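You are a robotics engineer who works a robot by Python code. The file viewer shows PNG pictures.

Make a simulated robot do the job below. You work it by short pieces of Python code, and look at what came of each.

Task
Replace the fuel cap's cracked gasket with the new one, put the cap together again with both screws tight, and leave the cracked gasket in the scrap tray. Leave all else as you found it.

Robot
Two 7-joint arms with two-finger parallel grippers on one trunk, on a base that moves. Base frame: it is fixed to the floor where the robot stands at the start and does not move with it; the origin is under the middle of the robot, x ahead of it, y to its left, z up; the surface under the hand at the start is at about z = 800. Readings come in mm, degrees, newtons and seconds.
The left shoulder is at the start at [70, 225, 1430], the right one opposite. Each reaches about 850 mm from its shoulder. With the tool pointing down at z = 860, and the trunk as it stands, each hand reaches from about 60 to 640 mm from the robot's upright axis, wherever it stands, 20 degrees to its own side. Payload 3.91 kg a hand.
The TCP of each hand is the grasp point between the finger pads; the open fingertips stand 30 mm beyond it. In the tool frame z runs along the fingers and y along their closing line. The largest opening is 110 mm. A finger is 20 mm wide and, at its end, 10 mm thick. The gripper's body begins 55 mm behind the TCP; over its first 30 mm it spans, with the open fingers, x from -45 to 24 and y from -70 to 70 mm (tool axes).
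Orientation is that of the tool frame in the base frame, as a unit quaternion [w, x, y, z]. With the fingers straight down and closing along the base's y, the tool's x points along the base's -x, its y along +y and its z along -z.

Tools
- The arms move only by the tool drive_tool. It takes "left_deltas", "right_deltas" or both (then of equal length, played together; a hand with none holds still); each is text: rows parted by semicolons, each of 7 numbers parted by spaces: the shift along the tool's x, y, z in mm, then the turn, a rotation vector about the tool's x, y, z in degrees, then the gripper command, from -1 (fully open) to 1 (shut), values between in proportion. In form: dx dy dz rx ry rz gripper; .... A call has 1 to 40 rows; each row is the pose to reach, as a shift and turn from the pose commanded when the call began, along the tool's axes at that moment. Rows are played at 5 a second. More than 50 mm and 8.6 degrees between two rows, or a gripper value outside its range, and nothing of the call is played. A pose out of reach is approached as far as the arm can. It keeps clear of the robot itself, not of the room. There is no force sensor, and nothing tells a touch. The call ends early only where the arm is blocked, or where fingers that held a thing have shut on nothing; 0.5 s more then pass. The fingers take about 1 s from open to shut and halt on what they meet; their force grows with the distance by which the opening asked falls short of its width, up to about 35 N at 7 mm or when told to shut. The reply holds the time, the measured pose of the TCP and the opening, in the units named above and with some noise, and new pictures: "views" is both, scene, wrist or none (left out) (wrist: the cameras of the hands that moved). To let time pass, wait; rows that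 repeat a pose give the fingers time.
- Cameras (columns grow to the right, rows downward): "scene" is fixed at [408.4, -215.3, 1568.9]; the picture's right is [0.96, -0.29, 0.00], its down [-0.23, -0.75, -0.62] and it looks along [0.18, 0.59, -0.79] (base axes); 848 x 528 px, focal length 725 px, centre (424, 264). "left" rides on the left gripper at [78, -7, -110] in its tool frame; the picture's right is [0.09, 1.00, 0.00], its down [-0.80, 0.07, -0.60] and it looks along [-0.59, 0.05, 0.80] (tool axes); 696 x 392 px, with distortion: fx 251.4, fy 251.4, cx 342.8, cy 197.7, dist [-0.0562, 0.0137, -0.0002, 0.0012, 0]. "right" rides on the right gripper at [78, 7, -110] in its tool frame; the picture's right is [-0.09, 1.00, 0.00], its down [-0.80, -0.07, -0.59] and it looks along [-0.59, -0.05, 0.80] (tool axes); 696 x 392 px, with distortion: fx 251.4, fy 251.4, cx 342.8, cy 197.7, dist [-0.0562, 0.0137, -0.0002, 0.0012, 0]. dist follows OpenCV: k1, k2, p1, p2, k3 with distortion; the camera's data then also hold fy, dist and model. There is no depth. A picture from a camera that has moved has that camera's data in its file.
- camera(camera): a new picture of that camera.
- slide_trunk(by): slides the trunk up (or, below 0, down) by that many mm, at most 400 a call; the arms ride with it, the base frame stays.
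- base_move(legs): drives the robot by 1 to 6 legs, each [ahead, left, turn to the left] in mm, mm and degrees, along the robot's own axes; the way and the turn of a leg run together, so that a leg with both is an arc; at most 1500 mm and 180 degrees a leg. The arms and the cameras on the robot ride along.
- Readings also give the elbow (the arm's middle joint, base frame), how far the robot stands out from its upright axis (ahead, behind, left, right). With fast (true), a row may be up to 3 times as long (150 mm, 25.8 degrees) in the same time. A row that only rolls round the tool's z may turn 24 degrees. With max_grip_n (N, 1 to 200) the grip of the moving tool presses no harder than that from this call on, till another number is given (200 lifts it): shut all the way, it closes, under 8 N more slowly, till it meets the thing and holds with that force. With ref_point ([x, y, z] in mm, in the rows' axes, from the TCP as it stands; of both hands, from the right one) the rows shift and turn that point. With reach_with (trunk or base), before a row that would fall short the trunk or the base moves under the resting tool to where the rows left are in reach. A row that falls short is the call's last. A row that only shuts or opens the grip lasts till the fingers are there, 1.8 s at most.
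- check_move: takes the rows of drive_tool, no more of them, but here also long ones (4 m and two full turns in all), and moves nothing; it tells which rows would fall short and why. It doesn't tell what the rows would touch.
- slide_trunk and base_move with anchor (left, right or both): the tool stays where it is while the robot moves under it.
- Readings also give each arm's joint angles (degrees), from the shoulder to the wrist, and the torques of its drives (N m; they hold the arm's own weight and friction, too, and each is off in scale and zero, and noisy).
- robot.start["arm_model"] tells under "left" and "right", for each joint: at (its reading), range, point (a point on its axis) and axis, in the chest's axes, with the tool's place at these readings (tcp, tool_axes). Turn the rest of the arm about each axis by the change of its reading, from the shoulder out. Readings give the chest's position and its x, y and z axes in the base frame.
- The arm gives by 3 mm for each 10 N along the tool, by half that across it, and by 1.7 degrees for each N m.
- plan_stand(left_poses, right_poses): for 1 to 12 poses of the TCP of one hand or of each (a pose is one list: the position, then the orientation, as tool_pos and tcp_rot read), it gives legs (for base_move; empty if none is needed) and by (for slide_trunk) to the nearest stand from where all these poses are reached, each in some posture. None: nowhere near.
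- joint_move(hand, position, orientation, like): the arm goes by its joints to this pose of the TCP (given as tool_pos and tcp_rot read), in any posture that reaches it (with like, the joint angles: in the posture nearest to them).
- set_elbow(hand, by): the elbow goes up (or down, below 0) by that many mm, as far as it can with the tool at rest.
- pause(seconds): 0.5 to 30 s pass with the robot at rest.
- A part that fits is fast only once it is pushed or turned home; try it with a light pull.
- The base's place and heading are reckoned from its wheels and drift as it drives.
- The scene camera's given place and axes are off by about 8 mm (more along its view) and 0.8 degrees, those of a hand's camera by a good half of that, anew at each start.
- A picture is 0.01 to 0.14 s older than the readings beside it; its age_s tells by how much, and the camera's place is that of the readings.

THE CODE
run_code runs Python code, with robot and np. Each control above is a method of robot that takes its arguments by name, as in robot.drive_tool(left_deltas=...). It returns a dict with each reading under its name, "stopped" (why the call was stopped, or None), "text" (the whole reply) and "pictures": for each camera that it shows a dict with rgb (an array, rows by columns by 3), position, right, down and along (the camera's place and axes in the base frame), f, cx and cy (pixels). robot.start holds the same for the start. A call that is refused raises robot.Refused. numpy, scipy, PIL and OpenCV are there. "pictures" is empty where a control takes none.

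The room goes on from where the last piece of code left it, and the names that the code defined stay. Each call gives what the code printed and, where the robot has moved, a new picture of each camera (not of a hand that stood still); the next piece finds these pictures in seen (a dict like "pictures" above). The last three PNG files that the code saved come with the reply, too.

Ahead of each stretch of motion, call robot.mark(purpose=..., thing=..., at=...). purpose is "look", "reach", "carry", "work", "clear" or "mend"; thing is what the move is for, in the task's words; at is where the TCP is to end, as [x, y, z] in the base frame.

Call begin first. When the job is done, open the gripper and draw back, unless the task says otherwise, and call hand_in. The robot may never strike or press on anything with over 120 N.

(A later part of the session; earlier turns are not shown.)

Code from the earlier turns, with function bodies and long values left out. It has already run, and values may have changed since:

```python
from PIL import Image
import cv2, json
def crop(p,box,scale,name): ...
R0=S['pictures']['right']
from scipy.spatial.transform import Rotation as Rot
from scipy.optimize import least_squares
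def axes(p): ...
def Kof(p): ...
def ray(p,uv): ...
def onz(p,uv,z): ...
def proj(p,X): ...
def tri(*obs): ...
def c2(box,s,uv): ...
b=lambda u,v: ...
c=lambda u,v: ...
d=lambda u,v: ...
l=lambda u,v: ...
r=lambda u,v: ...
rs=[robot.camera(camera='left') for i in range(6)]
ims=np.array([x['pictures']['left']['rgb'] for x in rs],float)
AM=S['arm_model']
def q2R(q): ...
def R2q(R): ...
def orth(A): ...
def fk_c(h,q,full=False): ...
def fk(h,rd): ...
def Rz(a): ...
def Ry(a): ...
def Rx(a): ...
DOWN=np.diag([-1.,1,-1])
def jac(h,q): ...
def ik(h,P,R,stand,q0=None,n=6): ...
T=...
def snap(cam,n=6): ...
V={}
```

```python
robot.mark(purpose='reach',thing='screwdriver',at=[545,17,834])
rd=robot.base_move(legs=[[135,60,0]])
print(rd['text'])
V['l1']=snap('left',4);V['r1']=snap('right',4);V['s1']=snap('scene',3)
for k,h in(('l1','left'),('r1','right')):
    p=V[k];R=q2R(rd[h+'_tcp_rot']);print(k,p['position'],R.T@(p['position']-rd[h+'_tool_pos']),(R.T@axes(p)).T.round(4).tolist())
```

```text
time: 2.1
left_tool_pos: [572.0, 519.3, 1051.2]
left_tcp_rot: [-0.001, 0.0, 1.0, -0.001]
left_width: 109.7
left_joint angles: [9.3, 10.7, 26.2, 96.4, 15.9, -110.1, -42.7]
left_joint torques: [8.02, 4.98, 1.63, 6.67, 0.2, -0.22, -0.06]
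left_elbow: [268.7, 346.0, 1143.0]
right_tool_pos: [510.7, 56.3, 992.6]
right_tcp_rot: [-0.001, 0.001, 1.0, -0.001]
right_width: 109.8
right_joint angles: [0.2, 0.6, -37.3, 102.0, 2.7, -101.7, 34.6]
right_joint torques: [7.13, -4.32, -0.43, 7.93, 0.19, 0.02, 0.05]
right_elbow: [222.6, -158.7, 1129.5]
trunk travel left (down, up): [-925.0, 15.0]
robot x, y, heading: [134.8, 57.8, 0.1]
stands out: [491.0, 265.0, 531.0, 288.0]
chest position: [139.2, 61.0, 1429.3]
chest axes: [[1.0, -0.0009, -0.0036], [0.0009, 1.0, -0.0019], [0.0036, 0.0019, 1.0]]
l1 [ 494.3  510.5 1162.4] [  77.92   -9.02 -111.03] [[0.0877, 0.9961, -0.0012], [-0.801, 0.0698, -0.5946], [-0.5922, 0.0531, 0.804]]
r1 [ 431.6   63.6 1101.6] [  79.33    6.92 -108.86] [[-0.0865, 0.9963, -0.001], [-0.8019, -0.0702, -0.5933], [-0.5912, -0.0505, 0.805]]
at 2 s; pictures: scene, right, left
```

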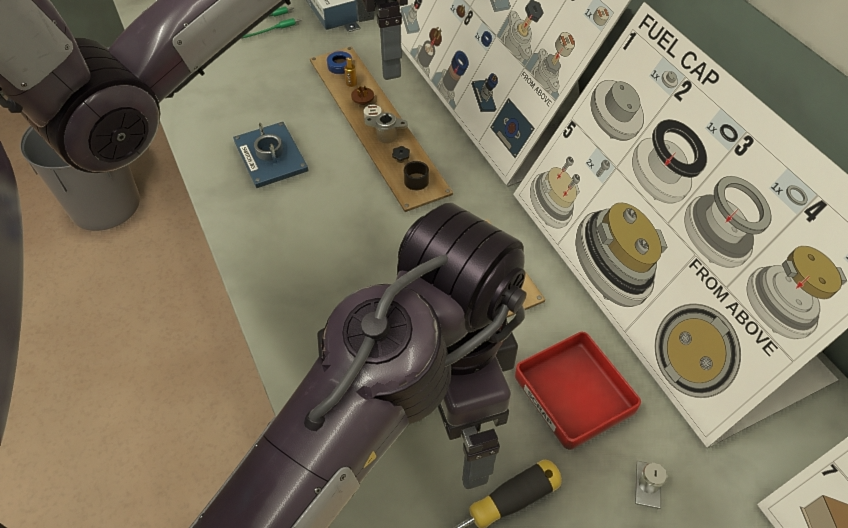

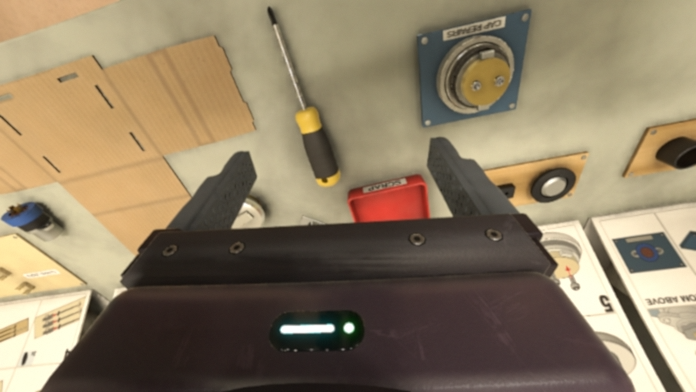

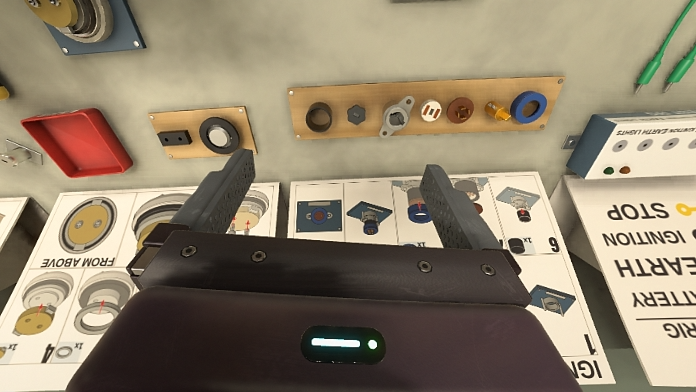

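```python
from scipy.spatial.transform import Slerp
def mount(h):
    s=-1 if h=='left' else 1; a=np.radians(36.37)
    A=np.array([[0,1,0],[-np.cos(a),0,-np.sin(a)],[-np.sin(a),0,np.cos(a)]]).T
    return np.array([77.7,6.8*s,-110.]),Rz(5*s)@A
def tcp_of(p,h):
    t,A=mount(h); R=axes(p)@A.T; return p['position']-R@t,R
CMD={}
for h,k in(('left','l1'),('right','r1')):
    P,R=tcp_of(V[k],h); CMD[h]=[P,R,110.]; print(h,P,Rot.from_matrix(R@DOWN.T).as_rotvec(degrees=True))
LOG=[]
def rv(R): return Rot.from_matrix(R).as_rotvec(degrees=True)
def rows_text(h,poses):
    P0,R0_,_=CMD[h]; out=[]
    for P,R,w in poses:
        out.append(' '.join(f'{v:.4f}' for v in np.r_[R0_.T@(np.array(P)-P0),rv(R0_.T@R),np.clip(1-w/55,-1,1)]))
    return '; '.join(out)
def dense(h,wps,v=40,w=7.5,rnd=0.0,start=None):
    cur=start or CMD[h]; pts=[(np.array(cur[0],float),cur[1],cur[2])]
    for P,R,g in wps:
        pts.append((pts[-1][0] if P is None else np.array(P,float),pts[-1][1] if R is None else R,pts[-1][2] if g is None else g))
    s=[0]
    for a,b_ in zip(pts,pts[1:]): s.append(s[-1]+max(np.linalg.norm(b_[0]-a[0])/v,np.linalg.norm(rv(a[1].T@b_[1]))/w,0.05))
    return pts,np.array(s)
def path(h,wps,v=40,w=7.0,n=None,rnd=0.6,start=None):
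    pts,s=dense(h,wps,v,w,start=start); L=s[-1]
    n=n or int(np.ceil(L+1.0))
    sp=np.ones(n)
    if n>=3: sp[0]=sp[-1]=0.5
    u=np.cumsum(sp)/sp.sum()*L; u[-1]=L
    sl=Slerp(s,Rot.from_matrix([p[1] for p in pts])); Ps=np.array([p[0] for p in pts]); out=[]
    for x in u:
        k=min(rnd,x,L-x); xs=x+np.linspace(-k,k,9)
        P=np.array([np.interp(xs,s,Ps[:,i]).mean() for i in range(3)])
        out.append((P,sl(min(x,L)).as_matrix(),np.interp(x,s,[p[2] for p in pts])))
    return out
def pad(a,n): return a+[a[-1]]*(n-len(a))
def check(left=None,right=None):
    kw={}; n=max(len(x) for x in(left,right) if x)
    if left: kw['left_deltas']=rows_text('left',pad(left,n))
    if right: kw['right_deltas']=rows_text('right',pad(right,n))
    return robot.check_move(**kw)['text']
def play(left=None,right=None,quiet=False,**kw):
    global rd
    n=max(len(x) for x in(left,right) if x)
    if left: kw['left_deltas']=rows_text('left',pad(left,n))
    if right: kw['right_deltas']=rows_text('right',pad(right,n))
    rd=robot.drive_tool(views='wrist',**kw)
    for h,x in(('left',left),('right',right)):
        if x:
            CMD[h]=[np.array(x[-1][0],float),x[-1][1],x[-1][2]]
            P,R=tcp_of(rd['pictures'][h] if h in rd['pictures'] else robot.camera(camera=h)['pictures'][h],h)
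            LOG.append(dict(h=h,cmd=list(CMD[h]),cam=(P,R),rd={k:v for k,v in rd.items() if k!='pictures'}))
            if not quiet: print(h,'t',rd['time'],'cmd',CMD[h][0],'cam-cmd',P-CMD[h][0],rv(R@CMD[h][1].T),'read-cam',rd[h+'_tool_pos']-P,'w',rd[h+'_width'],'\n   q',rd[h+'_joint angles'],'tq',rd[h+'_joint torques'],'chest',rd['chest position'])
    if rd['stopped']: print('STOPPED',rd['stopped']); print(rd['text'])
    return rd
HO=np.array([520,20,990.]); RHL=Rz(-45)@Ry(-90)@DOWN; RHR=Rz(45)@DOWN
pl=path('left',[((590,275,955),Rz(5)@DOWN,85)]); pr=path('right',[((407,-93,1040),RHR,70)],n=len(pl))
print(len(pl),check(pl,pr))
```

```text
left [ 571.98  517.27 1052.38] [-0.04  0.01  0.03]
right [509.12  56.59 991.49] [-0.06  0.09 -0.08]
8 left hand would fall short: row 3, 4, 5, 6, 7, 8 (row 3: the arm would meet the robot's body; short by 36.0 mm and 1.0 degrees; another posture of the arm reaches the last pose; with reach_with the robot looks for a place from which the rows are in reach)
right hand would fall short: row 4, 5, 6, 7, 8 (row 4: the arm would meet the robot's body; short by 27.0 mm and 6.0 degrees; another posture of the arm reaches the last pose; with reach_with the robot looks for a place from which the rows are in reach)
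at 2 s; pictures: scene
```

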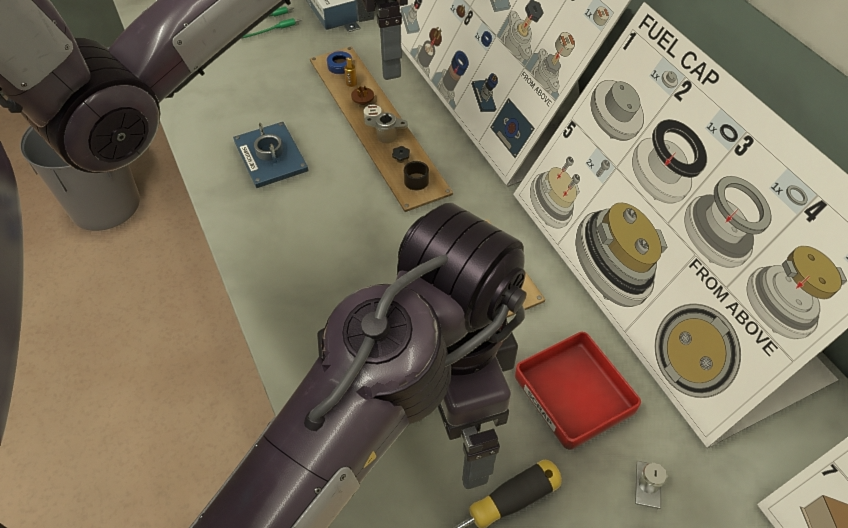

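```python
def ck(h,wps):
    return robot.check_move(**{h+'_deltas':rows_text(h,[(np.array(P,float),R,80) for P,R in wps])})['text']
for P in [(590,275,1051),(590,400,955),(572,517,955),(590,275,955),(590,275,900),(650,275,955),(545,17,900),(503,203,860)]:
    print('L',P,ck('left',[(P,Rz(5)@DOWN)]))
for P,a in [((407,-93,1040),45),((407,-93,1040),0),((407,-93,992),45),((450,-150,1040),45),((500,-150,1040),45),((500,-150,992),45),((503,214,1040),9),((520,20,1040),45)]:
    print('R',P,a,ck('right',[(P,Rz(a)@DOWN)]))
```

```text
L (590, 275, 1051) left hand would fall short: row 1 (row 1: the arm would meet the robot's body; short by 203.0 mm and 4.0 degrees; another posture of the arm reaches the last pose; with reach_with the robot looks for a place from which the rows are in reach)
L (590, 400, 955) every row is in reach
L (572, 517, 955) every row is in reach
L (590, 275, 955) left hand would fall short: row 1 (row 1: the arm would meet the robot's body; short by 184.0 mm and 3.0 degrees; another posture of the arm reaches the last pose; with reach_with the robot looks for a place from which the rows are in reach)
L (590, 275, 900) every row is in reach
L (650, 275, 955) left hand would fall short: row 1 (row 1: the arm would meet the robot's body; short by 181.0 mm and 3.0 degrees; another posture of the arm reaches the last pose; with reach_with the robot looks for a place from which the rows are in reach)
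L (545, 17, 900) left hand would fall short: row 1 (row 1: the arm would meet the robot's body; short by 460.0 mm and 4.0 degrees; the last pose is in reach with the trunk moved by -350.0 mm; with reach_with the robot looks for a place from which the rows are in reach)
L (503, 203, 860) every row is in reach
R (407, -93, 1040) 45 right hand would fall short: row 1 (row 1: the arm would meet the robot's body; short by 124.0 mm and 30.0 degrees; another posture of the arm reaches the last pose; with reach_with the robot looks for a place from which the rows are in reach)
R (407, -93, 1040) 0 right hand would fall short: row 1 (row 1: the arm would meet the robot's body; short by 12.0 mm and 0.0 degrees; another posture of the arm reaches the last pose; with reach_with the robot looks for a place from which the rows are in reach)
R (407, -93, 992) 45 right hand would fall short: row 1 (row 1: the arm would meet the robot's body; short by 98.0 mm and 25.0 degrees; another posture of the arm reaches the last pose; with reach_with the robot looks for a place from which the rows are in reach)
R (450, -150, 1040) 45 right hand would fall short: row 1 (row 1: the arm would meet the robot's body; short by 159.0 mm and 33.0 degrees; another posture of the arm reaches the last pose; with reach_with the robot looks for a place from which the rows are in reach)
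R (500, -150, 1040) 45 right hand would fall short: row 1 (row 1: the arm would meet the robot's body; short by 153.0 mm and 33.0 degrees; another posture of the arm reaches the last pose; with reach_with the robot looks for a place from which the rows are in reach)
R (500, -150, 992) 45 right hand would fall short: row 1 (row 1: the arm would meet the robot's body; short by 137.0 mm and 31.0 degrees; another posture of the arm reaches the last pose; with reach_with the robot looks for a place from which the rows are in reach)
R (503, 214, 1040) 9 right hand would fall short: row 1 (row 1: the arm would meet the robot's body; short by 62.0 mm and 3.0 degrees; another posture of the arm reaches the last pose; with reach_with the robot looks for a place from which the rows are in reach)
R (520, 20, 1040) 45 right hand would fall short: row 1 (row 1: the arm would meet the robot's body; short by 36.0 mm and 27.0 degrees; another posture of the arm reaches the last pose; with reach_with the robot looks for a place from which the rows are in reach)
at 2 s; pictures: scene
```

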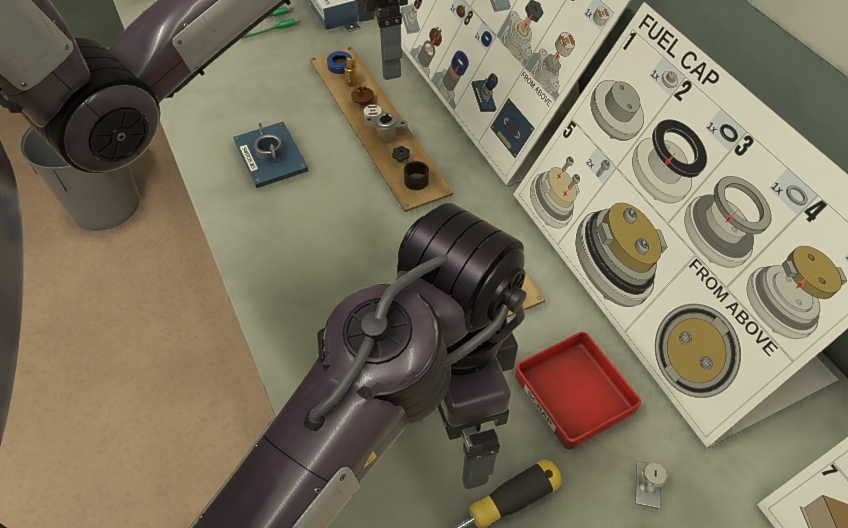

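```python
ST=(134.8,58.5,0,1429.4)
def ik_e(h,P,R,ez,stand=ST,q0=None):
    C=Rz(stand[2]); cp=np.array([stand[0],stand[1],stand[3]])+C@np.array([5.9,0.8,0])
    Pc=C.T@(np.array(P)-cp); Rc=C.T@R; rg=np.array(AM[h]['range'])
    def f(q):
        p,r_,pts=fk_c(h,q,True)
        return np.r_[p-Pc,cv2.Rodrigues(r_@Rc.T)[0].ravel()*300,0.02*(pts[3][2]+cp[2]-ez)]
    s=least_squares(f,np.array(q0 if q0 is not None else [20,30,-50,90,30,-90,0.]),bounds=(rg[:,0],rg[:,1]))
    return s.x.round(1),round(np.linalg.norm(s.fun[:6]),1),(C@fk_c(h,s.x,True)[2][3]+cp).round(0)
for P,a in [((503,214,1035),45),((520,20,1040),45),((407,-93,1040),45)]:
    for ez in (1160,1200,1240,1280,1320): print(P,ez,*ik_e('right',P,Rz(a)@DOWN,ez))
for z in (980,970,960,950,940,930):
    print(z,ik_e('right',(509,56,z),Rz(35)@DOWN,1130,q0=AM['right']['at'])[0],ck('right',[((509,56,z),DOWN),((509,56,z),Rz(80)@DOWN)])[:110])
```

```text
(503, 214, 1035) 1160 [  17.6  -15.7  -58.7   80.4   29.7 -104.8  -14.1] 0.0 [ 303.  -70. 1162.]
(503, 214, 1035) 1200 [  28.6  -18.7  -71.9   68.9   76.2 -112.4  -48.6] 0.0 [ 346.  -53. 1189.]
(503, 214, 1035) 1240 [  30.8  -19.2  -74.2   66.5   82.3 -115.   -52.9] 0.0 [ 354.  -50. 1195.]
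(503, 214, 1035) 1280 [  30.8  -19.2  -74.2   66.5   82.3 -115.   -52.9] 0.0 [ 354.  -50. 1195.]
(503, 214, 1035) 1320 [  30.9  -19.3  -74.2   66.5   82.3 -115.   -52.9] 0.0 [ 354.  -50. 1195.]
(520, 20, 1040) 1160 [  15.9   12.7  -55.1  105.7   55.4 -115.   -44.2] 0.0 [ 300. -217. 1148.]
(520, 20, 1040) 1200 [  16.    12.7  -55.1  105.7   55.4 -115.   -44.3] 0.0 [ 300. -217. 1148.]
(520, 20, 1040) 1240 [  16.    12.7  -55.1  105.7   55.4 -115.   -44.3] 0.0 [ 300. -217. 1148.]
(520, 20, 1040) 1280 [  16.    12.7  -55.1  105.7   55.4 -115.   -44.3] 0.0 [ 300. -217. 1148.]
(520, 20, 1040) 1320 [  16.    12.7  -55.1  105.7   55.4 -115.   -44.3] 0.0 [ 300. -217. 1148.]
(407, -93, 1040) 1160 [ -13.5   32.6  -42.5  133.8   50.6 -107.3  -43.9] 0.0 [ 161. -318. 1173.]
(407, -93, 1040) 1200 [   8.9   42.3  -67.5  131.3   80.5 -113.9  -52.6] 0.0 [ 251. -356. 1199.]
(407, -93, 1040) 1240 [  12.4   43.   -71.4  130.9   84.  -114.9  -53.3] 0.0 [ 264. -358. 1204.]
(407, -93, 1040) 1280 [  12.4   43.   -71.4  130.9   84.  -114.9  -53.3] 0.0 [ 264. -358. 1204.]
(407, -93, 1040) 1320 [  12.4   43.   -71.4  130.9   84.  -114.9  -53.3] 0.0 [ 264. -358. 1204.]
980 [ -1.   -0.5 -34.7 100.   -5.8 -99.7   5.4] right hand would fall short: row 2 (row 2: the arm would meet the robot's body; short by 0.0 mm and 48.0 degre
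970 [ -1.1  -0.3 -34.7  98.6  -6.  -98.1   5.7] right hand would fall short: row 2 (row 2: the arm would meet the robot's body; short by 0.0 mm and 44.0 degre
960 [ -1.1  -0.1 -34.7  97.1  -6.2 -96.5   5.9] right hand would fall short: row 2 (row 2: the arm would meet the robot's body; short by 0.0 mm and 40.0 degre
950 [ -1.1   0.1 -34.8  95.6  -6.4 -94.9   6.2] right hand would fall short: row 2 (row 2: the arm would meet the robot's body; short by 0.0 mm and 31.0 degre
940 [ -1.    0.2 -34.9  94.1  -6.5 -93.3   6.4] every row is in reach
930 [ -0.9   0.3 -35.   92.4  -6.6 -91.7   6.6] every row is in reach
at 2 s; pictures: scene
```

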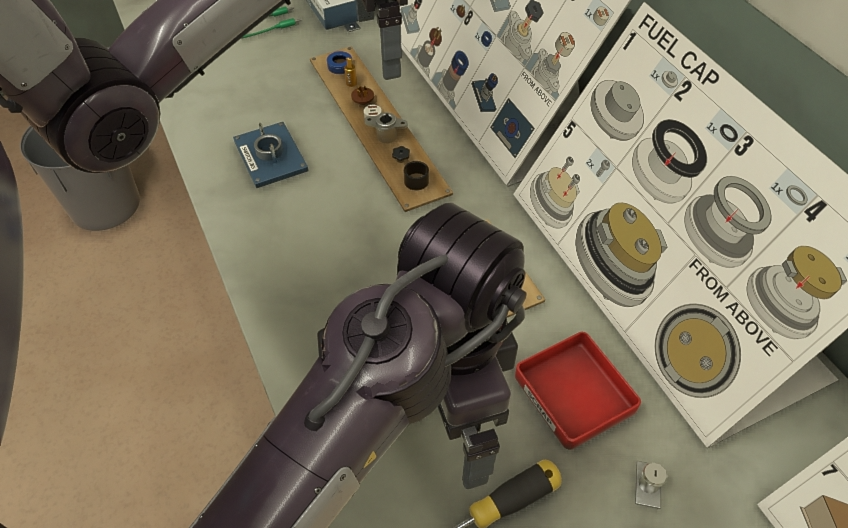

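```python
for P,a in [((503,214,1015),45),((503,214,1050),45),((520,20,1040),45),((407,-93,1040),45),((500,-100,1040),45)]:
    for ez in (1240,1270,1300,1340,1380,1420): print(P,ez,*ik_e('right',P,Rz(a)@DOWN,ez,q0=[60,20,-110,80,-60,-50,60.]))
```

```text
(503, 214, 1015) 1240 [ 64.6 -15.6 -90.6  62.4 -84.  -24.4 121.9] 0.0 [ 463.  -68. 1309.]
(503, 214, 1015) 1270 [ 64.6 -15.6 -90.6  62.4 -84.  -24.4 121.9] 0.0 [ 463.  -68. 1309.]
(503, 214, 1015) 1300 [ 64.6 -15.6 -90.6  62.4 -84.  -24.4 121.9] 0.0 [ 463.  -68. 1309.]
(503, 214, 1015) 1340 [  71.8  -16.5 -100.1   64.9  -78.3  -13.6  126.6] 0.0 [ 474.  -64. 1339.]
(503, 214, 1015) 1380 [  81.   -19.  -111.7   68.3  -69.6   -1.   133.6] 0.0 [ 480.  -53. 1380.]
(503, 214, 1015) 1420 [  86.4  -21.1 -118.1   70.3  -63.6    5.7  138.6] 0.0 [ 479.  -43. 1404.]
(503, 214, 1050) 1240 [ 73.1 -15.5 -94.5  68.  -84.  -15.  128.3] 0.1 [ 478.  -68. 1346.]
(503, 214, 1050) 1270 [ 73.1 -15.5 -94.5  68.  -84.  -15.  128.3] 0.0 [ 478.  -68. 1346.]
(503, 214, 1050) 1300 [ 73.1 -15.5 -94.5  68.  -84.  -15.  128.3] 0.0 [ 478.  -68. 1346.]
(503, 214, 1050) 1340 [ 73.1 -15.5 -94.6  68.  -83.9 -14.9 128.4] 0.0 [ 478.  -68. 1347.]
(503, 214, 1050) 1380 [  80.6  -16.6 -103.3   70.7  -77.1   -4.9  132.8] 0.0 [ 484.  -63. 1380.]
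(503, 214, 1050) 1420 [  89.2  -19.1 -112.9   73.7  -68.1    5.6  139. ] 0.0 [ 484.  -52. 1419.]
(520, 20, 1040) 1240 [ 70.8  21.8 -92.3 100.6 -84.  -19.1 123.1] 0.1 [ 477. -261. 1335.]
(520, 20, 1040) 1270 [ 70.8  21.8 -92.3 100.6 -84.  -19.1 123.1] 0.0 [ 477. -260. 1335.]
(520, 20, 1040) 1300 [ 70.8  21.8 -92.3 100.6 -84.  -19.1 123.1] 0.0 [ 477. -260. 1336.]
(520, 20, 1040) 1340 [ 71.4  21.8 -93.  100.7 -83.5 -18.6 123.3] 0.0 [ 478. -260. 1338.]
(520, 20, 1040) 1380 [  80.9   20.3 -104.1  102.4  -75.   -11.9  126.5] 0.0 [ 490. -254. 1380.]
(520, 20, 1040) 1420 [  89.6   17.4 -114.2  103.9  -66.5   -5.9  130.3] 0.0 [ 498. -240. 1420.]
(407, -93, 1040) 1240 [ 63.1  48.2 -93.  130.9 -84.  -28.5 126.6] 0.1 [ 398. -378. 1331.]
(407, -93, 1040) 1270 [ 63.1  48.2 -93.1 130.9 -84.  -28.5 126.6] 0.0 [ 398. -378. 1332.]
(407, -93, 1040) 1300 [ 63.1  48.2 -93.1 130.9 -84.  -28.5 126.6] 0.0 [ 398. -378. 1332.]
(407, -93, 1040) 1340 [ 63.7  48.2 -93.8 130.9 -83.6 -28.3 126.7] 0.0 [ 399. -378. 1333.]
(407, -93, 1040) 1380 [  78.8   45.8 -110.1  131.9  -73.6  -24.3  129. ] 0.0 [ 424. -370. 1380.]
(407, -93, 1040) 1420 [  89.9   41.6 -122.4  132.7  -65.1  -21.2  131.4] 0.0 [ 442. -354. 1419.]
(500, -100, 1040) 1240 [ 64.4  45.9 -86.1 114.7 -84.  -22.  112.1] 0.1 [ 409. -369. 1335.]
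(500, -100, 1040) 1270 [ 64.4  45.9 -86.1 114.7 -84.  -22.  112.1] 0.0 [ 409. -369. 1335.]
(500, -100, 1040) 1300 [ 64.4  45.9 -86.1 114.7 -84.  -22.  112.1] 0.0 [ 409. -369. 1335.]
(500, -100, 1040) 1340 [ 66.   45.9 -88.  114.9 -82.9 -21.3 112.4] 0.0 [ 411. -369. 1340.]
(500, -100, 1040) 1380 [  78.3   45.  -102.7  116.1  -74.7  -16.4  114.8] 0.0 [ 427. -366. 1380.]
(500, -100, 1040) 1420 [  89.7   41.9 -116.4  117.2  -66.2  -11.9  117.8] 0.0 [ 442. -355. 1420.]
at 2 s; pictures: none, as the robot has not moved
```

```python
for z in (1015,1040):
    P=(503,214,z)
    base=[((509,56,992),Rz(-60)@DOWN),(P,Rz(-60)@DOWN)]
    print(z,'ccw',ck('right',base+[(P,Rz(a)@DOWN) for a in range(-50,100,10)]))
    print(z,'cw',ck('right',base+[(P,Rz(a)@DOWN) for a in range(-70,-230,-10)]))
```

```text
1015 ccw right hand would fall short: row 2, 3, 4, 5, 6, 7, 8, 9, 10, 11, 12, 13, 14, 15, 16, 17 (row 2: the arm would meet the robot's body; short by 61.0 mm and 0.0 degrees; another posture of the arm reaches the last pose; with reach_with the robot looks for a place from which the rows are in reach)
1015 cw right hand would fall short: row 2, 3, 4, 5, 6, 7, 8, 9, 10, 11, 12, 13, 14, 15, 16, 17, 18 (row 2: the arm would meet the robot's body; short by 61.0 mm and 0.0 degrees; another posture of the arm reaches the last pose; with reach_with the robot looks for a place from which the rows are in reach)
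1040 ccw right hand would fall short: row 2, 3, 4, 5, 6, 7, 8, 9, 10, 11, 12, 13, 14, 15, 16, 17 (row 2: the arm would meet the robot's body; short by 62.0 mm and 0.0 degrees; another posture of the arm reaches the last pose; with reach_with the robot looks for a place from which the rows are in reach)
1040 cw right hand would fall short: row 2, 3, 4, 5, 6, 7, 8, 9, 10, 11, 12, 13, 14, 15, 16, 17, 18 (row 2: the arm would meet the robot's body; short by 62.0 mm and 0.0 degrees; another posture of the arm reaches the last pose; with reach_with the robot looks for a place from which the rows are in reach)
at 2 s; pictures: scene
```

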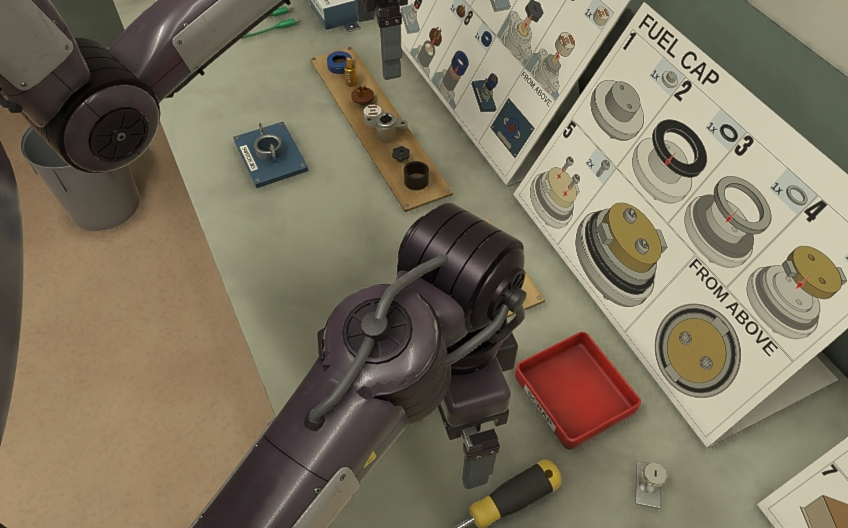

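```python
WAIT=np.array([520,-170,1090.])
q,e,el=ik_e('right',WAIT,RHR,1420,q0=[80,50,-105,110,-70,-15,110.]);print(q,e,el)
qa=np.array(rd['right_joint angles'])
for t in np.linspace(0,1,6):
    P,R,pts=fk_c('right',qa+(q-qa)*t,True);print(P+[140,59,1429],R[:,2])
robot.mark(purpose='reach',thing='screwdriver',at=WAIT.tolist())
rd=robot.joint_move(hand='right',position=WAIT.tolist(),orientation=R2q(RHR),like=q.tolist())
print(rd['text'])
CMD['right']=[WAIT.copy(),RHR,110.]
V['r2']=snap('right',4);P,R=tcp_of(V['r2'],'right');print(P-WAIT,rv(R@RHR.T))
for z in (1012,1045):
    P=(503,214,z)
    base=[((520,20,1040),RHR),(P,RHR)]
    print(z,'ccw',ck('right',base+[(P,Rz(a)@DOWN) for a in range(60,370,10)]))
    print(z,'cw',ck('right',base+[(P,Rz(a)@DOWN) for a in range(40,-40,-10)]))
```

```text
[  88.4   57.8 -104.   119.1  -77.1   -8.   105.4] 0.0 [ 383. -411. 1420.]
[509.78  55.29 994.25] [ 0.  0. -1.]
[ 599.97   97.61 1068.19] [ 0.51  0.11 -0.85]
[ 613.78  123.13 1104.54] [ 0.62  0.33 -0.71]
[ 595.85   81.27 1089.84] [ 0.49  0.4  -0.77]
[ 569.66  -32.77 1071.53] [ 0.28  0.24 -0.93]
[ 518.88 -170.12 1089.33] [-0.  0. -1.]
time: 6.5
left_tool_pos: [572.3, 517.0, 1053.7]
left_tcp_rot: [-0.001, 0.0, 1.0, -0.001]
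left_width: 109.7
left_joint angles: [9.3, 10.7, 26.3, 96.4, 15.9, -110.1, -42.8]
left_joint torques: [8.28, 5.33, 1.31, 6.36, 0.08, -0.09, -0.04]
left_elbow: [270.1, 347.8, 1145.7]
right_tool_pos: [519.8, -169.3, 1090.0]
right_tcp_rot: [-0.002, -0.382, 0.924, -0.001]
right_width: 109.8
right_joint angles: [92.8, 57.3, -108.8, 119.8, -74.9, -6.9, 106.3]
right_joint torques: [12.26, 0.0, 6.88, 0.66, -0.02, -0.03, 0.03]
right_elbow: [384.5, -408.3, 1431.8]
trunk travel left (down, up): [-925.0, 15.0]
robot x, y, heading: [134.7, 57.8, 0.0]
stands out: [490.0, 265.0, 529.0, 539.0]
chest position: [139.1, 58.9, 1429.4]
chest axes: [[1.0, -0.0009, -0.0034], [0.0009, 1.0, -0.0001], [0.0034, 0.0001, 1.0]]
[0.73 0.78 0.36] [ 0.05 -0.02 -0.05]
1012 ccw right hand would fall short: row 20, 21, 22, 23, 24, 25, 26, 27, 28, 29, 30, 31, 32 (row 20: joint 5, 7 at its end (1 is at the shoulder); short by 1.0 mm and 124.0 degrees; another posture of the arm reaches the last pose; with reach_with the robot looks for a place from which the rows are in reach)
1012 cw right hand would fall short: row 8, 9, 10 (row 8: joint 5, 7 at its end (1 is at the shoulder); short by 1.0 mm and 3.0 degrees; the last pose is in reach with the trunk moved by -50.0 mm; with reach_with the robot looks for a place from which the rows are in reach)
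1045 ccw right hand would fall short: row 20, 21, 22, 23, 24, 25, 26, 27, 28, 29, 30, 31, 32, 33 (row 20: joint 5, 7 at its end (1 is at the shoulder); short by 2.0 mm and 130.0 degrees; another posture of the arm reaches the last pose; with reach_with the robot looks for a place from which the rows are in reach)
1045 cw right hand would fall short: row 8, 9, 10 (row 8: joint 5, 7 at its end (1 is at the shoulder); short by 1.0 mm and 10.0 degrees; the last pose is in reach with the trunk moved by -50.0 mm; with reach_with the robot looks for a place from which the rows are in reach)
at 6 s; pictures: scene, right
```

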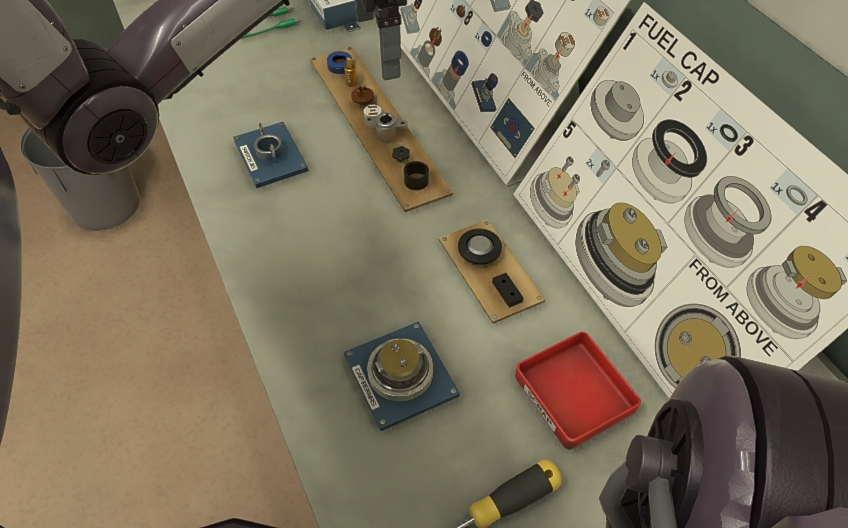

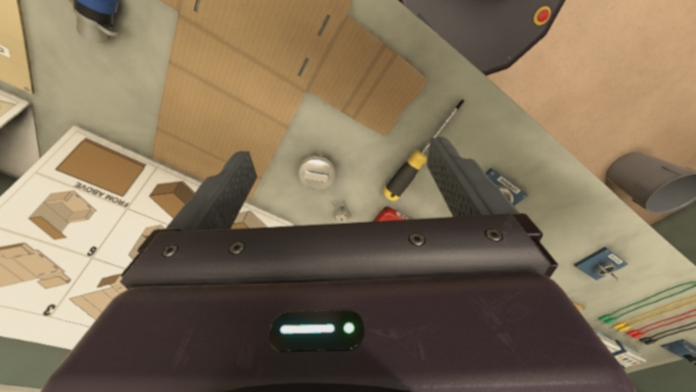

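```python
def rows_text(h,poses):
    P0,R0_,_=CMD[h]; out=[]; prev=np.zeros(3)
    for P,R,w in poses:
        v=rv(R0_.T@R); n=np.linalg.norm(v)
        if n>1e-6:
            v=min([v,v*(n-360)/n,v*(n+360)/n],key=lambda x:np.linalg.norm(x-prev))
        prev=v
        out.append(' '.join(f'{x:.4f}' for x in np.r_[R0_.T@(np.array(P)-P0),v,np.clip(1-w/55,-1,1)]))
    return '; '.join(out)
for z in (1012,1045):
    P=(503,214,z)
    base=[((520,20,1040),RHR),(P,RHR)]
    print(z,'ccw',ck('right',base+[(P,Rz(a)@DOWN) for a in range(60,370,10)]))
pl=path('left',[((590,380,935),Rz(3)@DOWN,90),((590,280,915),Rz(5)@DOWN,80)])
print(len(pl),check(pl))
print(ck('left',[((590,380,935),Rz(3)@DOWN),((590,280,915),Rz(5)@DOWN),((545,17,890),Rz(10)@DOWN),((545,17,834),Rz(10)@DOWN),((545,17,900),Rz(10)@DOWN),(HO,RHL)]))
```

```text
1012 ccw right hand would fall short: row 33 (row 33: the arm would meet the robot's body; short by 0.0 mm and 5.0 degrees; another posture of the arm reaches the last pose; with reach_with the robot looks for a place from which the rows are in reach)
1045 ccw every row is in reach
9 every row is in reach
left hand would fall short: row 3 (row 3: the arm would meet the robot's body; short by 65.0 mm and 1.0 degrees; another posture of the arm reaches the last pose; with reach_with the robot looks for a place from which the rows are in reach)
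at 6 s; pictures: scene
```

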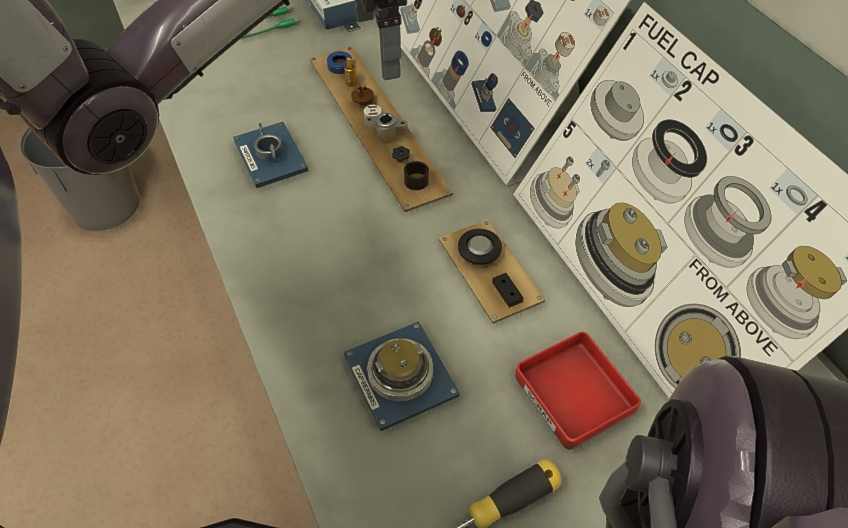

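```python
robot.mark(purpose='reach',thing='screwdriver',at=[545,17,834])
pl=path('left',[((570,380,935),Rz(3)@DOWN,90),((555,265,920),Rz(5)@DOWN,80)])
c_=check(pl);print(c_)
if c_.startswith('every'):
    play(pl); V['l2']=snap('left',4); crop(V['l2'],(0,0,696,260),2,'a.png')
    for wp in [[((548,60,890),10),((545,17,870),10)],[((550,130,905),8),((545,17,875),10)],[((550,130,905),8),((545,40,885),10),((545,17,860),10)]]:
        print(check(path('left',[(P,Rz(a)@DOWN,70) for P,a in wp],v=30)))
```

```text
every row is in reach
left t 9.6 cmd [555. 265. 920.] cam-cmd [-3.14 -1.62  1.86] [ 0.14 -0.02 -0.03] read-cam [ 1.54  0.92 -0.06] w 79.2 
   q [-4.6, 1.3, -10.0, 95.3, 32.3, -90.5, -17.2] tq [6.1, -0.4, 0.73, 6.76, 0.06, -0.13, -0.06] chest [139.1, 56.8, 1429.7]
every row is in reach
every row is in reach
every row is in reach
at 10 s; pictures: scene, left, a.png
```

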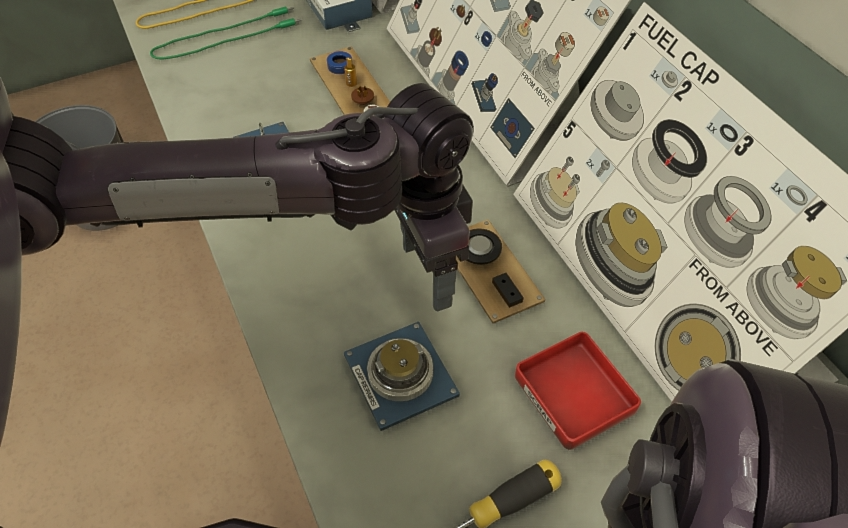

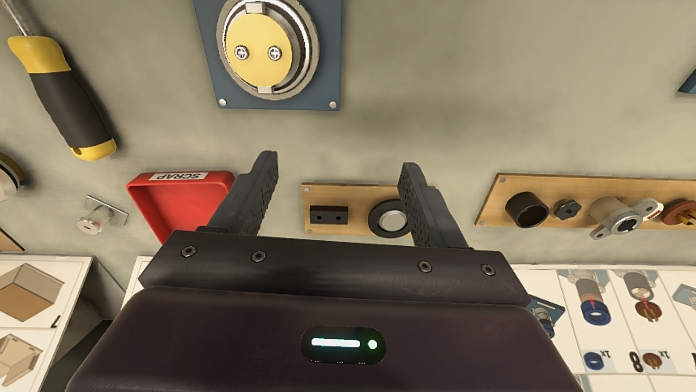

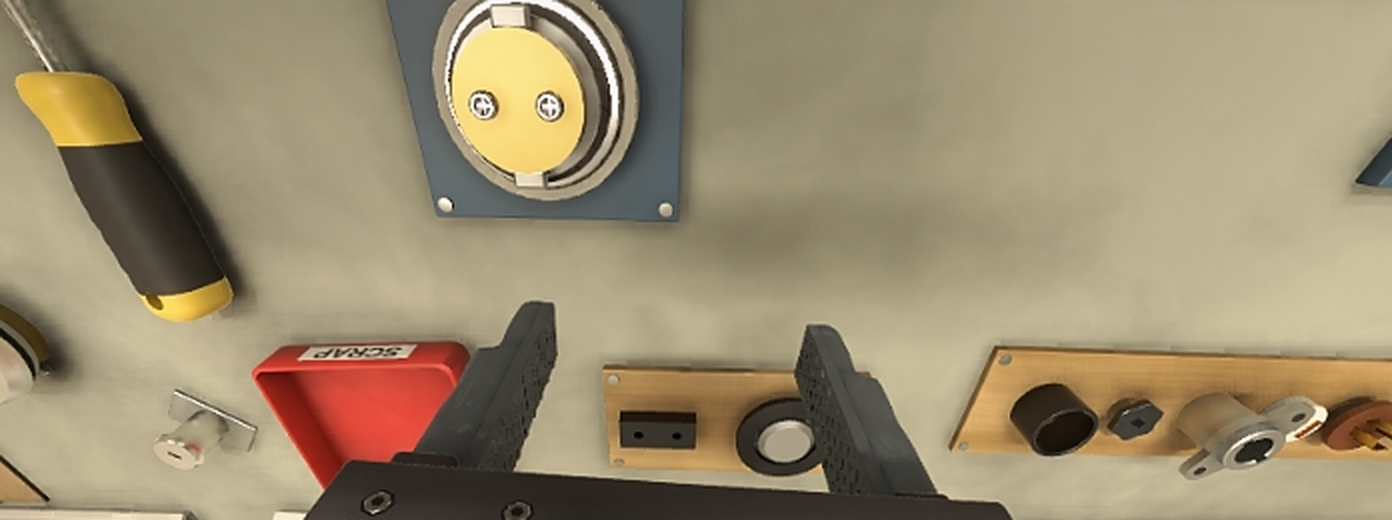

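```python
def go(h,wps,**kw):
    pk={k:kw.pop(k) for k in ('v','w','n','rnd') if k in kw}
    p=path(h,wps,**pk); c_=check(**{h:p})
    if not c_.startswith('every'): raise RuntimeError(c_)
    return play(**{h:p},**kw)
go('left',[((540,130,905),Rz(8)@DOWN,70)],v=35)
V['l3']=snap('left',4);V['s3']=snap('scene',2)
crop(V['l3'],(0,0,696,260),2,'a.png');crop(V['l2'],(215,0,325,110),9,'b.png')
```

```text
left t 11.1 cmd [540. 130. 905.] cam-cmd [-3.73 -1.89  1.67] [ 0.39 -0.11 -0.22] read-cam [1.53 2.19 0.23] w 70.2 
   q [-0.7, -1.0, -31.3, 88.2, 39.7, -87.7, -0.6] tq [6.26, -3.88, 0.58, 6.88, 0.09, 0.07, -0.07] chest [139.2, 57.1, 1430.5]
at 11 s; pictures: scene, left, a.png, b.png
```

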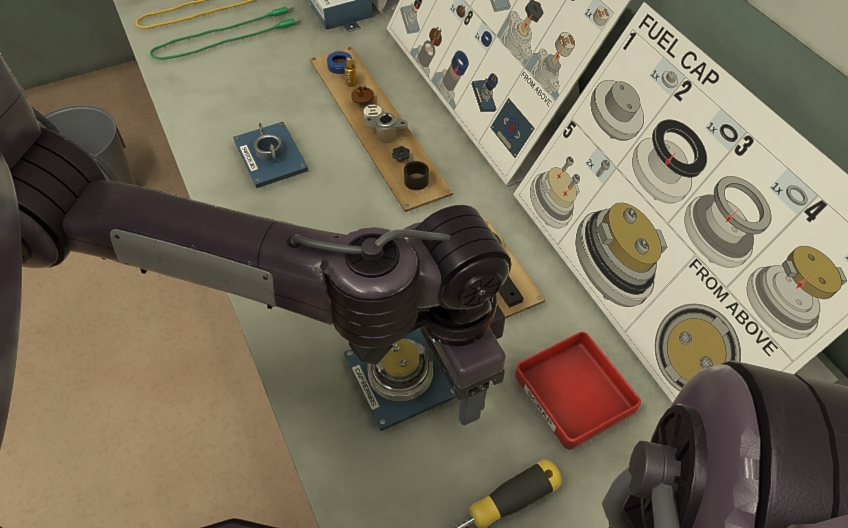

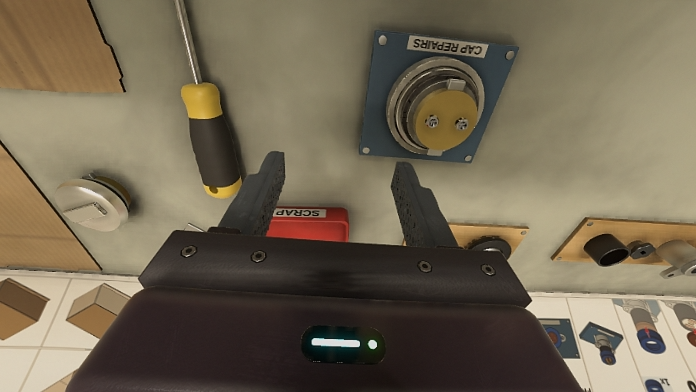

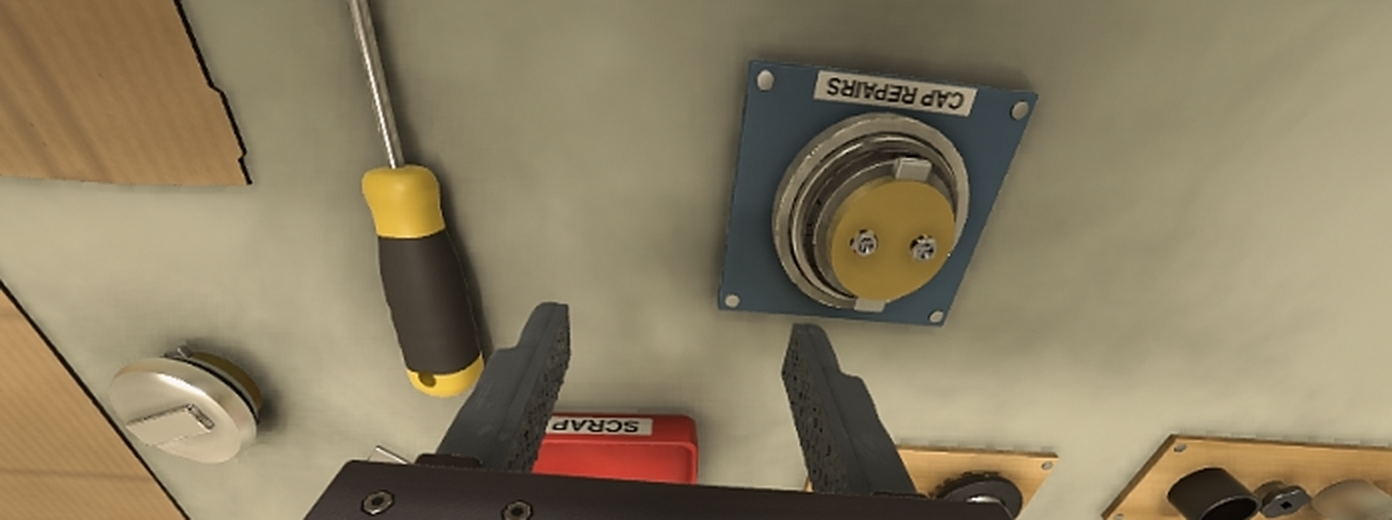

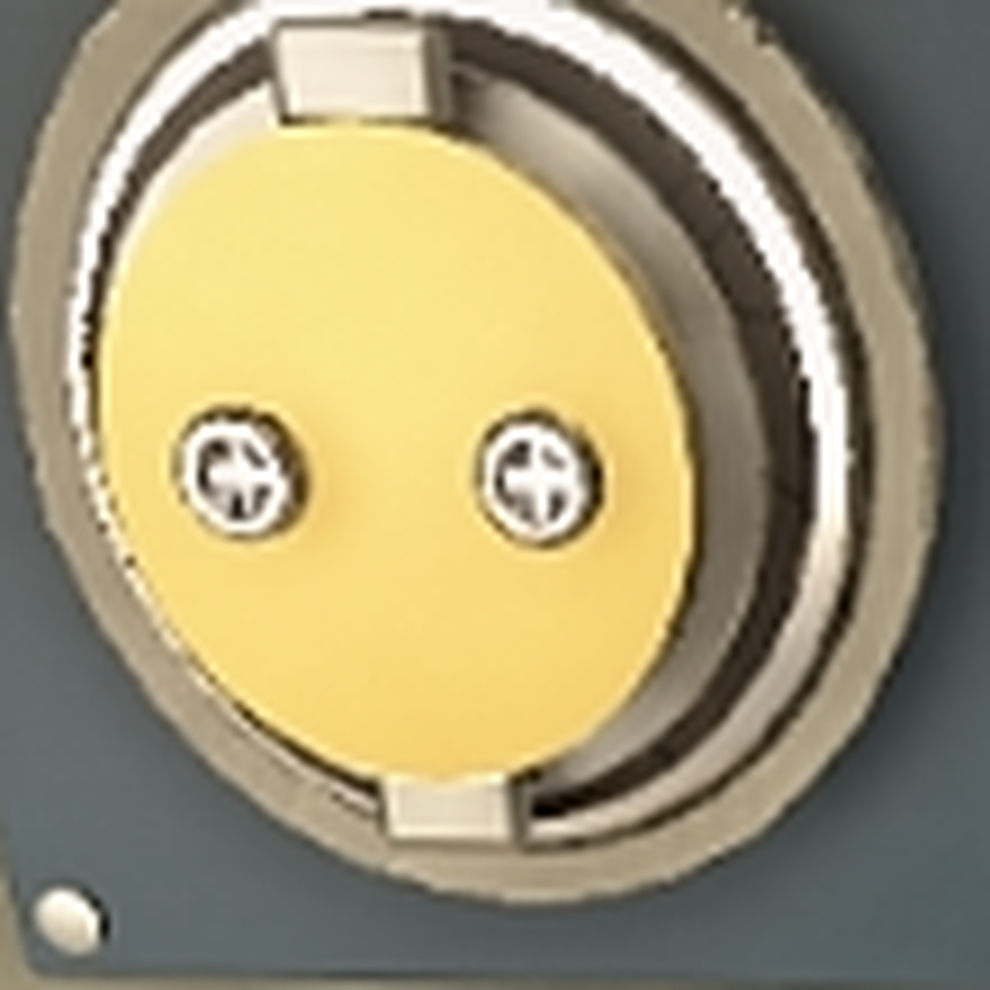

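```python
from PIL import ImageDraw
def tiles(items,name,half=10,s=10,cols=6):
    n=len(items); W=(2*half+1)*s; im=Image.new('RGB',(cols*W,((n+cols-1)//cols)*W))
    for i,(p,uv,lab) in enumerate(items):
        u0,v0=int(round(uv[0]))-half,int(round(uv[1]))-half
        t=Image.fromarray(p['rgb']).crop((u0,v0,u0+2*half+1,v0+2*half+1)).resize((W,W),Image.BICUBIC); dr=ImageDraw.Draw(t)
        x,y=(uv[0]-u0+.5)*s,(uv[1]-v0+.5)*s
        dr.line((x-5,y,x+5,y),fill='red');dr.line((x,y-5,x,y+5),fill='red');dr.text((3,3),lab,fill='cyan');dr.rectangle((0,0,W-1,W-1),outline='white')
        im.paste(t,((i%cols)*W,(i//cols)*W))
    im.save(name)
def blob(p,uv,half=8):
    u0,v0=int(round(uv[0]))-half,int(round(uv[1]))-half
    a=np.pad(p['f32'],((20,20),(20,20),(0,0)),mode='edge')[v0+20:v0+21+2*half,u0+20:u0+21+2*half]
    k=6; a=cv2.resize(a,None,fx=k,fy=k,interpolation=cv2.INTER_CUBIC)
    ch=(a[...,0]-a[...,2])/(a.sum(2)+10)
    cy,cx=int((uv[1]-v0+.5)*k),int((uv[0]-u0+.5)*k)
    c0=np.median(ch[cy-4:cy+5,cx-4:cx+5]); lo,hi=np.percentile(ch,[20,80]); bg=lo if c0-lo>hi-c0 else hi
    m=((ch-bg)/(c0-bg)>0.5).astype(np.uint8); m=cv2.morphologyEx(m,cv2.MORPH_OPEN,cv2.getStructuringElement(cv2.MORPH_ELLIPSE,(11,11)))
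    n,lab,st,ce=cv2.connectedComponentsWithStats(m); j=lab[cy,cx]
    if j==0 or st[j,4]>k*k*110: return None
    out=np.array([u0+(ce[j,0]+.5)/k-.5,v0+(ce[j,1]+.5)/k-.5])
    return out if np.linalg.norm(out-uv)<2 else None
guess={
's0':dict(J1=b(135,373)[1],J2=b(368,851)[1],J3=b(603,182)[1],J4=b(862,635)[1],B1=c(171,271)[1],B2=c(464,160)[1],B3=c(522,813)[1],B4=c(834,682)[1],K1=(406.5,205),K2=(447.5,190.5),W2=(259.5,180),W4=(301,165.5),W1=(238,137.5)),
'l0':dict(J1=l(736,191)[1],J2=l(473,214)[1],J3=l(826,426)[1],J4=l(595,441)[1],B1=l(1146,607)[1],B2=l(1171,716)[1],K1=(329.5,180),W2=(422,64),W1=(498,61.5),W4=(416,116)),
'l1':dict(J3=(135,43),J4=(64.5,49.5),B1=(241,110),B2=(252.5,151),B3=(152,117),B4=(171,156.5),K1=(292.5,92),K2=(297,136),K3=(559.5,80),K4=(541,127.5)),
'l2':dict(J3=(332.3,104.3),J4=(222.3,101.8),B3=(306,189.5),B4=(309,230.5),K1=(502,179.5),K2=(481,222.5)),
'l3':dict(J1=(509.7,54.5),J2=(382,39.5),J3=(467.7,158),J4=(365.5,150),B1=(523,231.5),K1=(589.5,223.5),K2=(558.5,258)),
'r1':dict(J1=(524.5,16.5),J2=(424,40.5),J3=(511.5,105),J4=(427,122),B1=(582,156),B2=(566.5,193.5)),
}
OBS={};it=[]
for k,g in guess.items():
    for n,uv in g.items():
        x=blob(V[k],np.array(uv)); it.append((V[k],x if x is not None else uv,f"{k} {n} {'' if x is not None else 'X'}"))
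        OBS[(k,n)]=np.array(x if x is not None else uv)
tiles(it,'a.png',half=7,s=10,cols=8)
crop(V['l3'],(240,140,440,220),7,'b.png');crop(V['l0'],(220,135,460,215),6,'c.png')
```

```text
at 11 s; pictures: a.png, b.png, c.png
```

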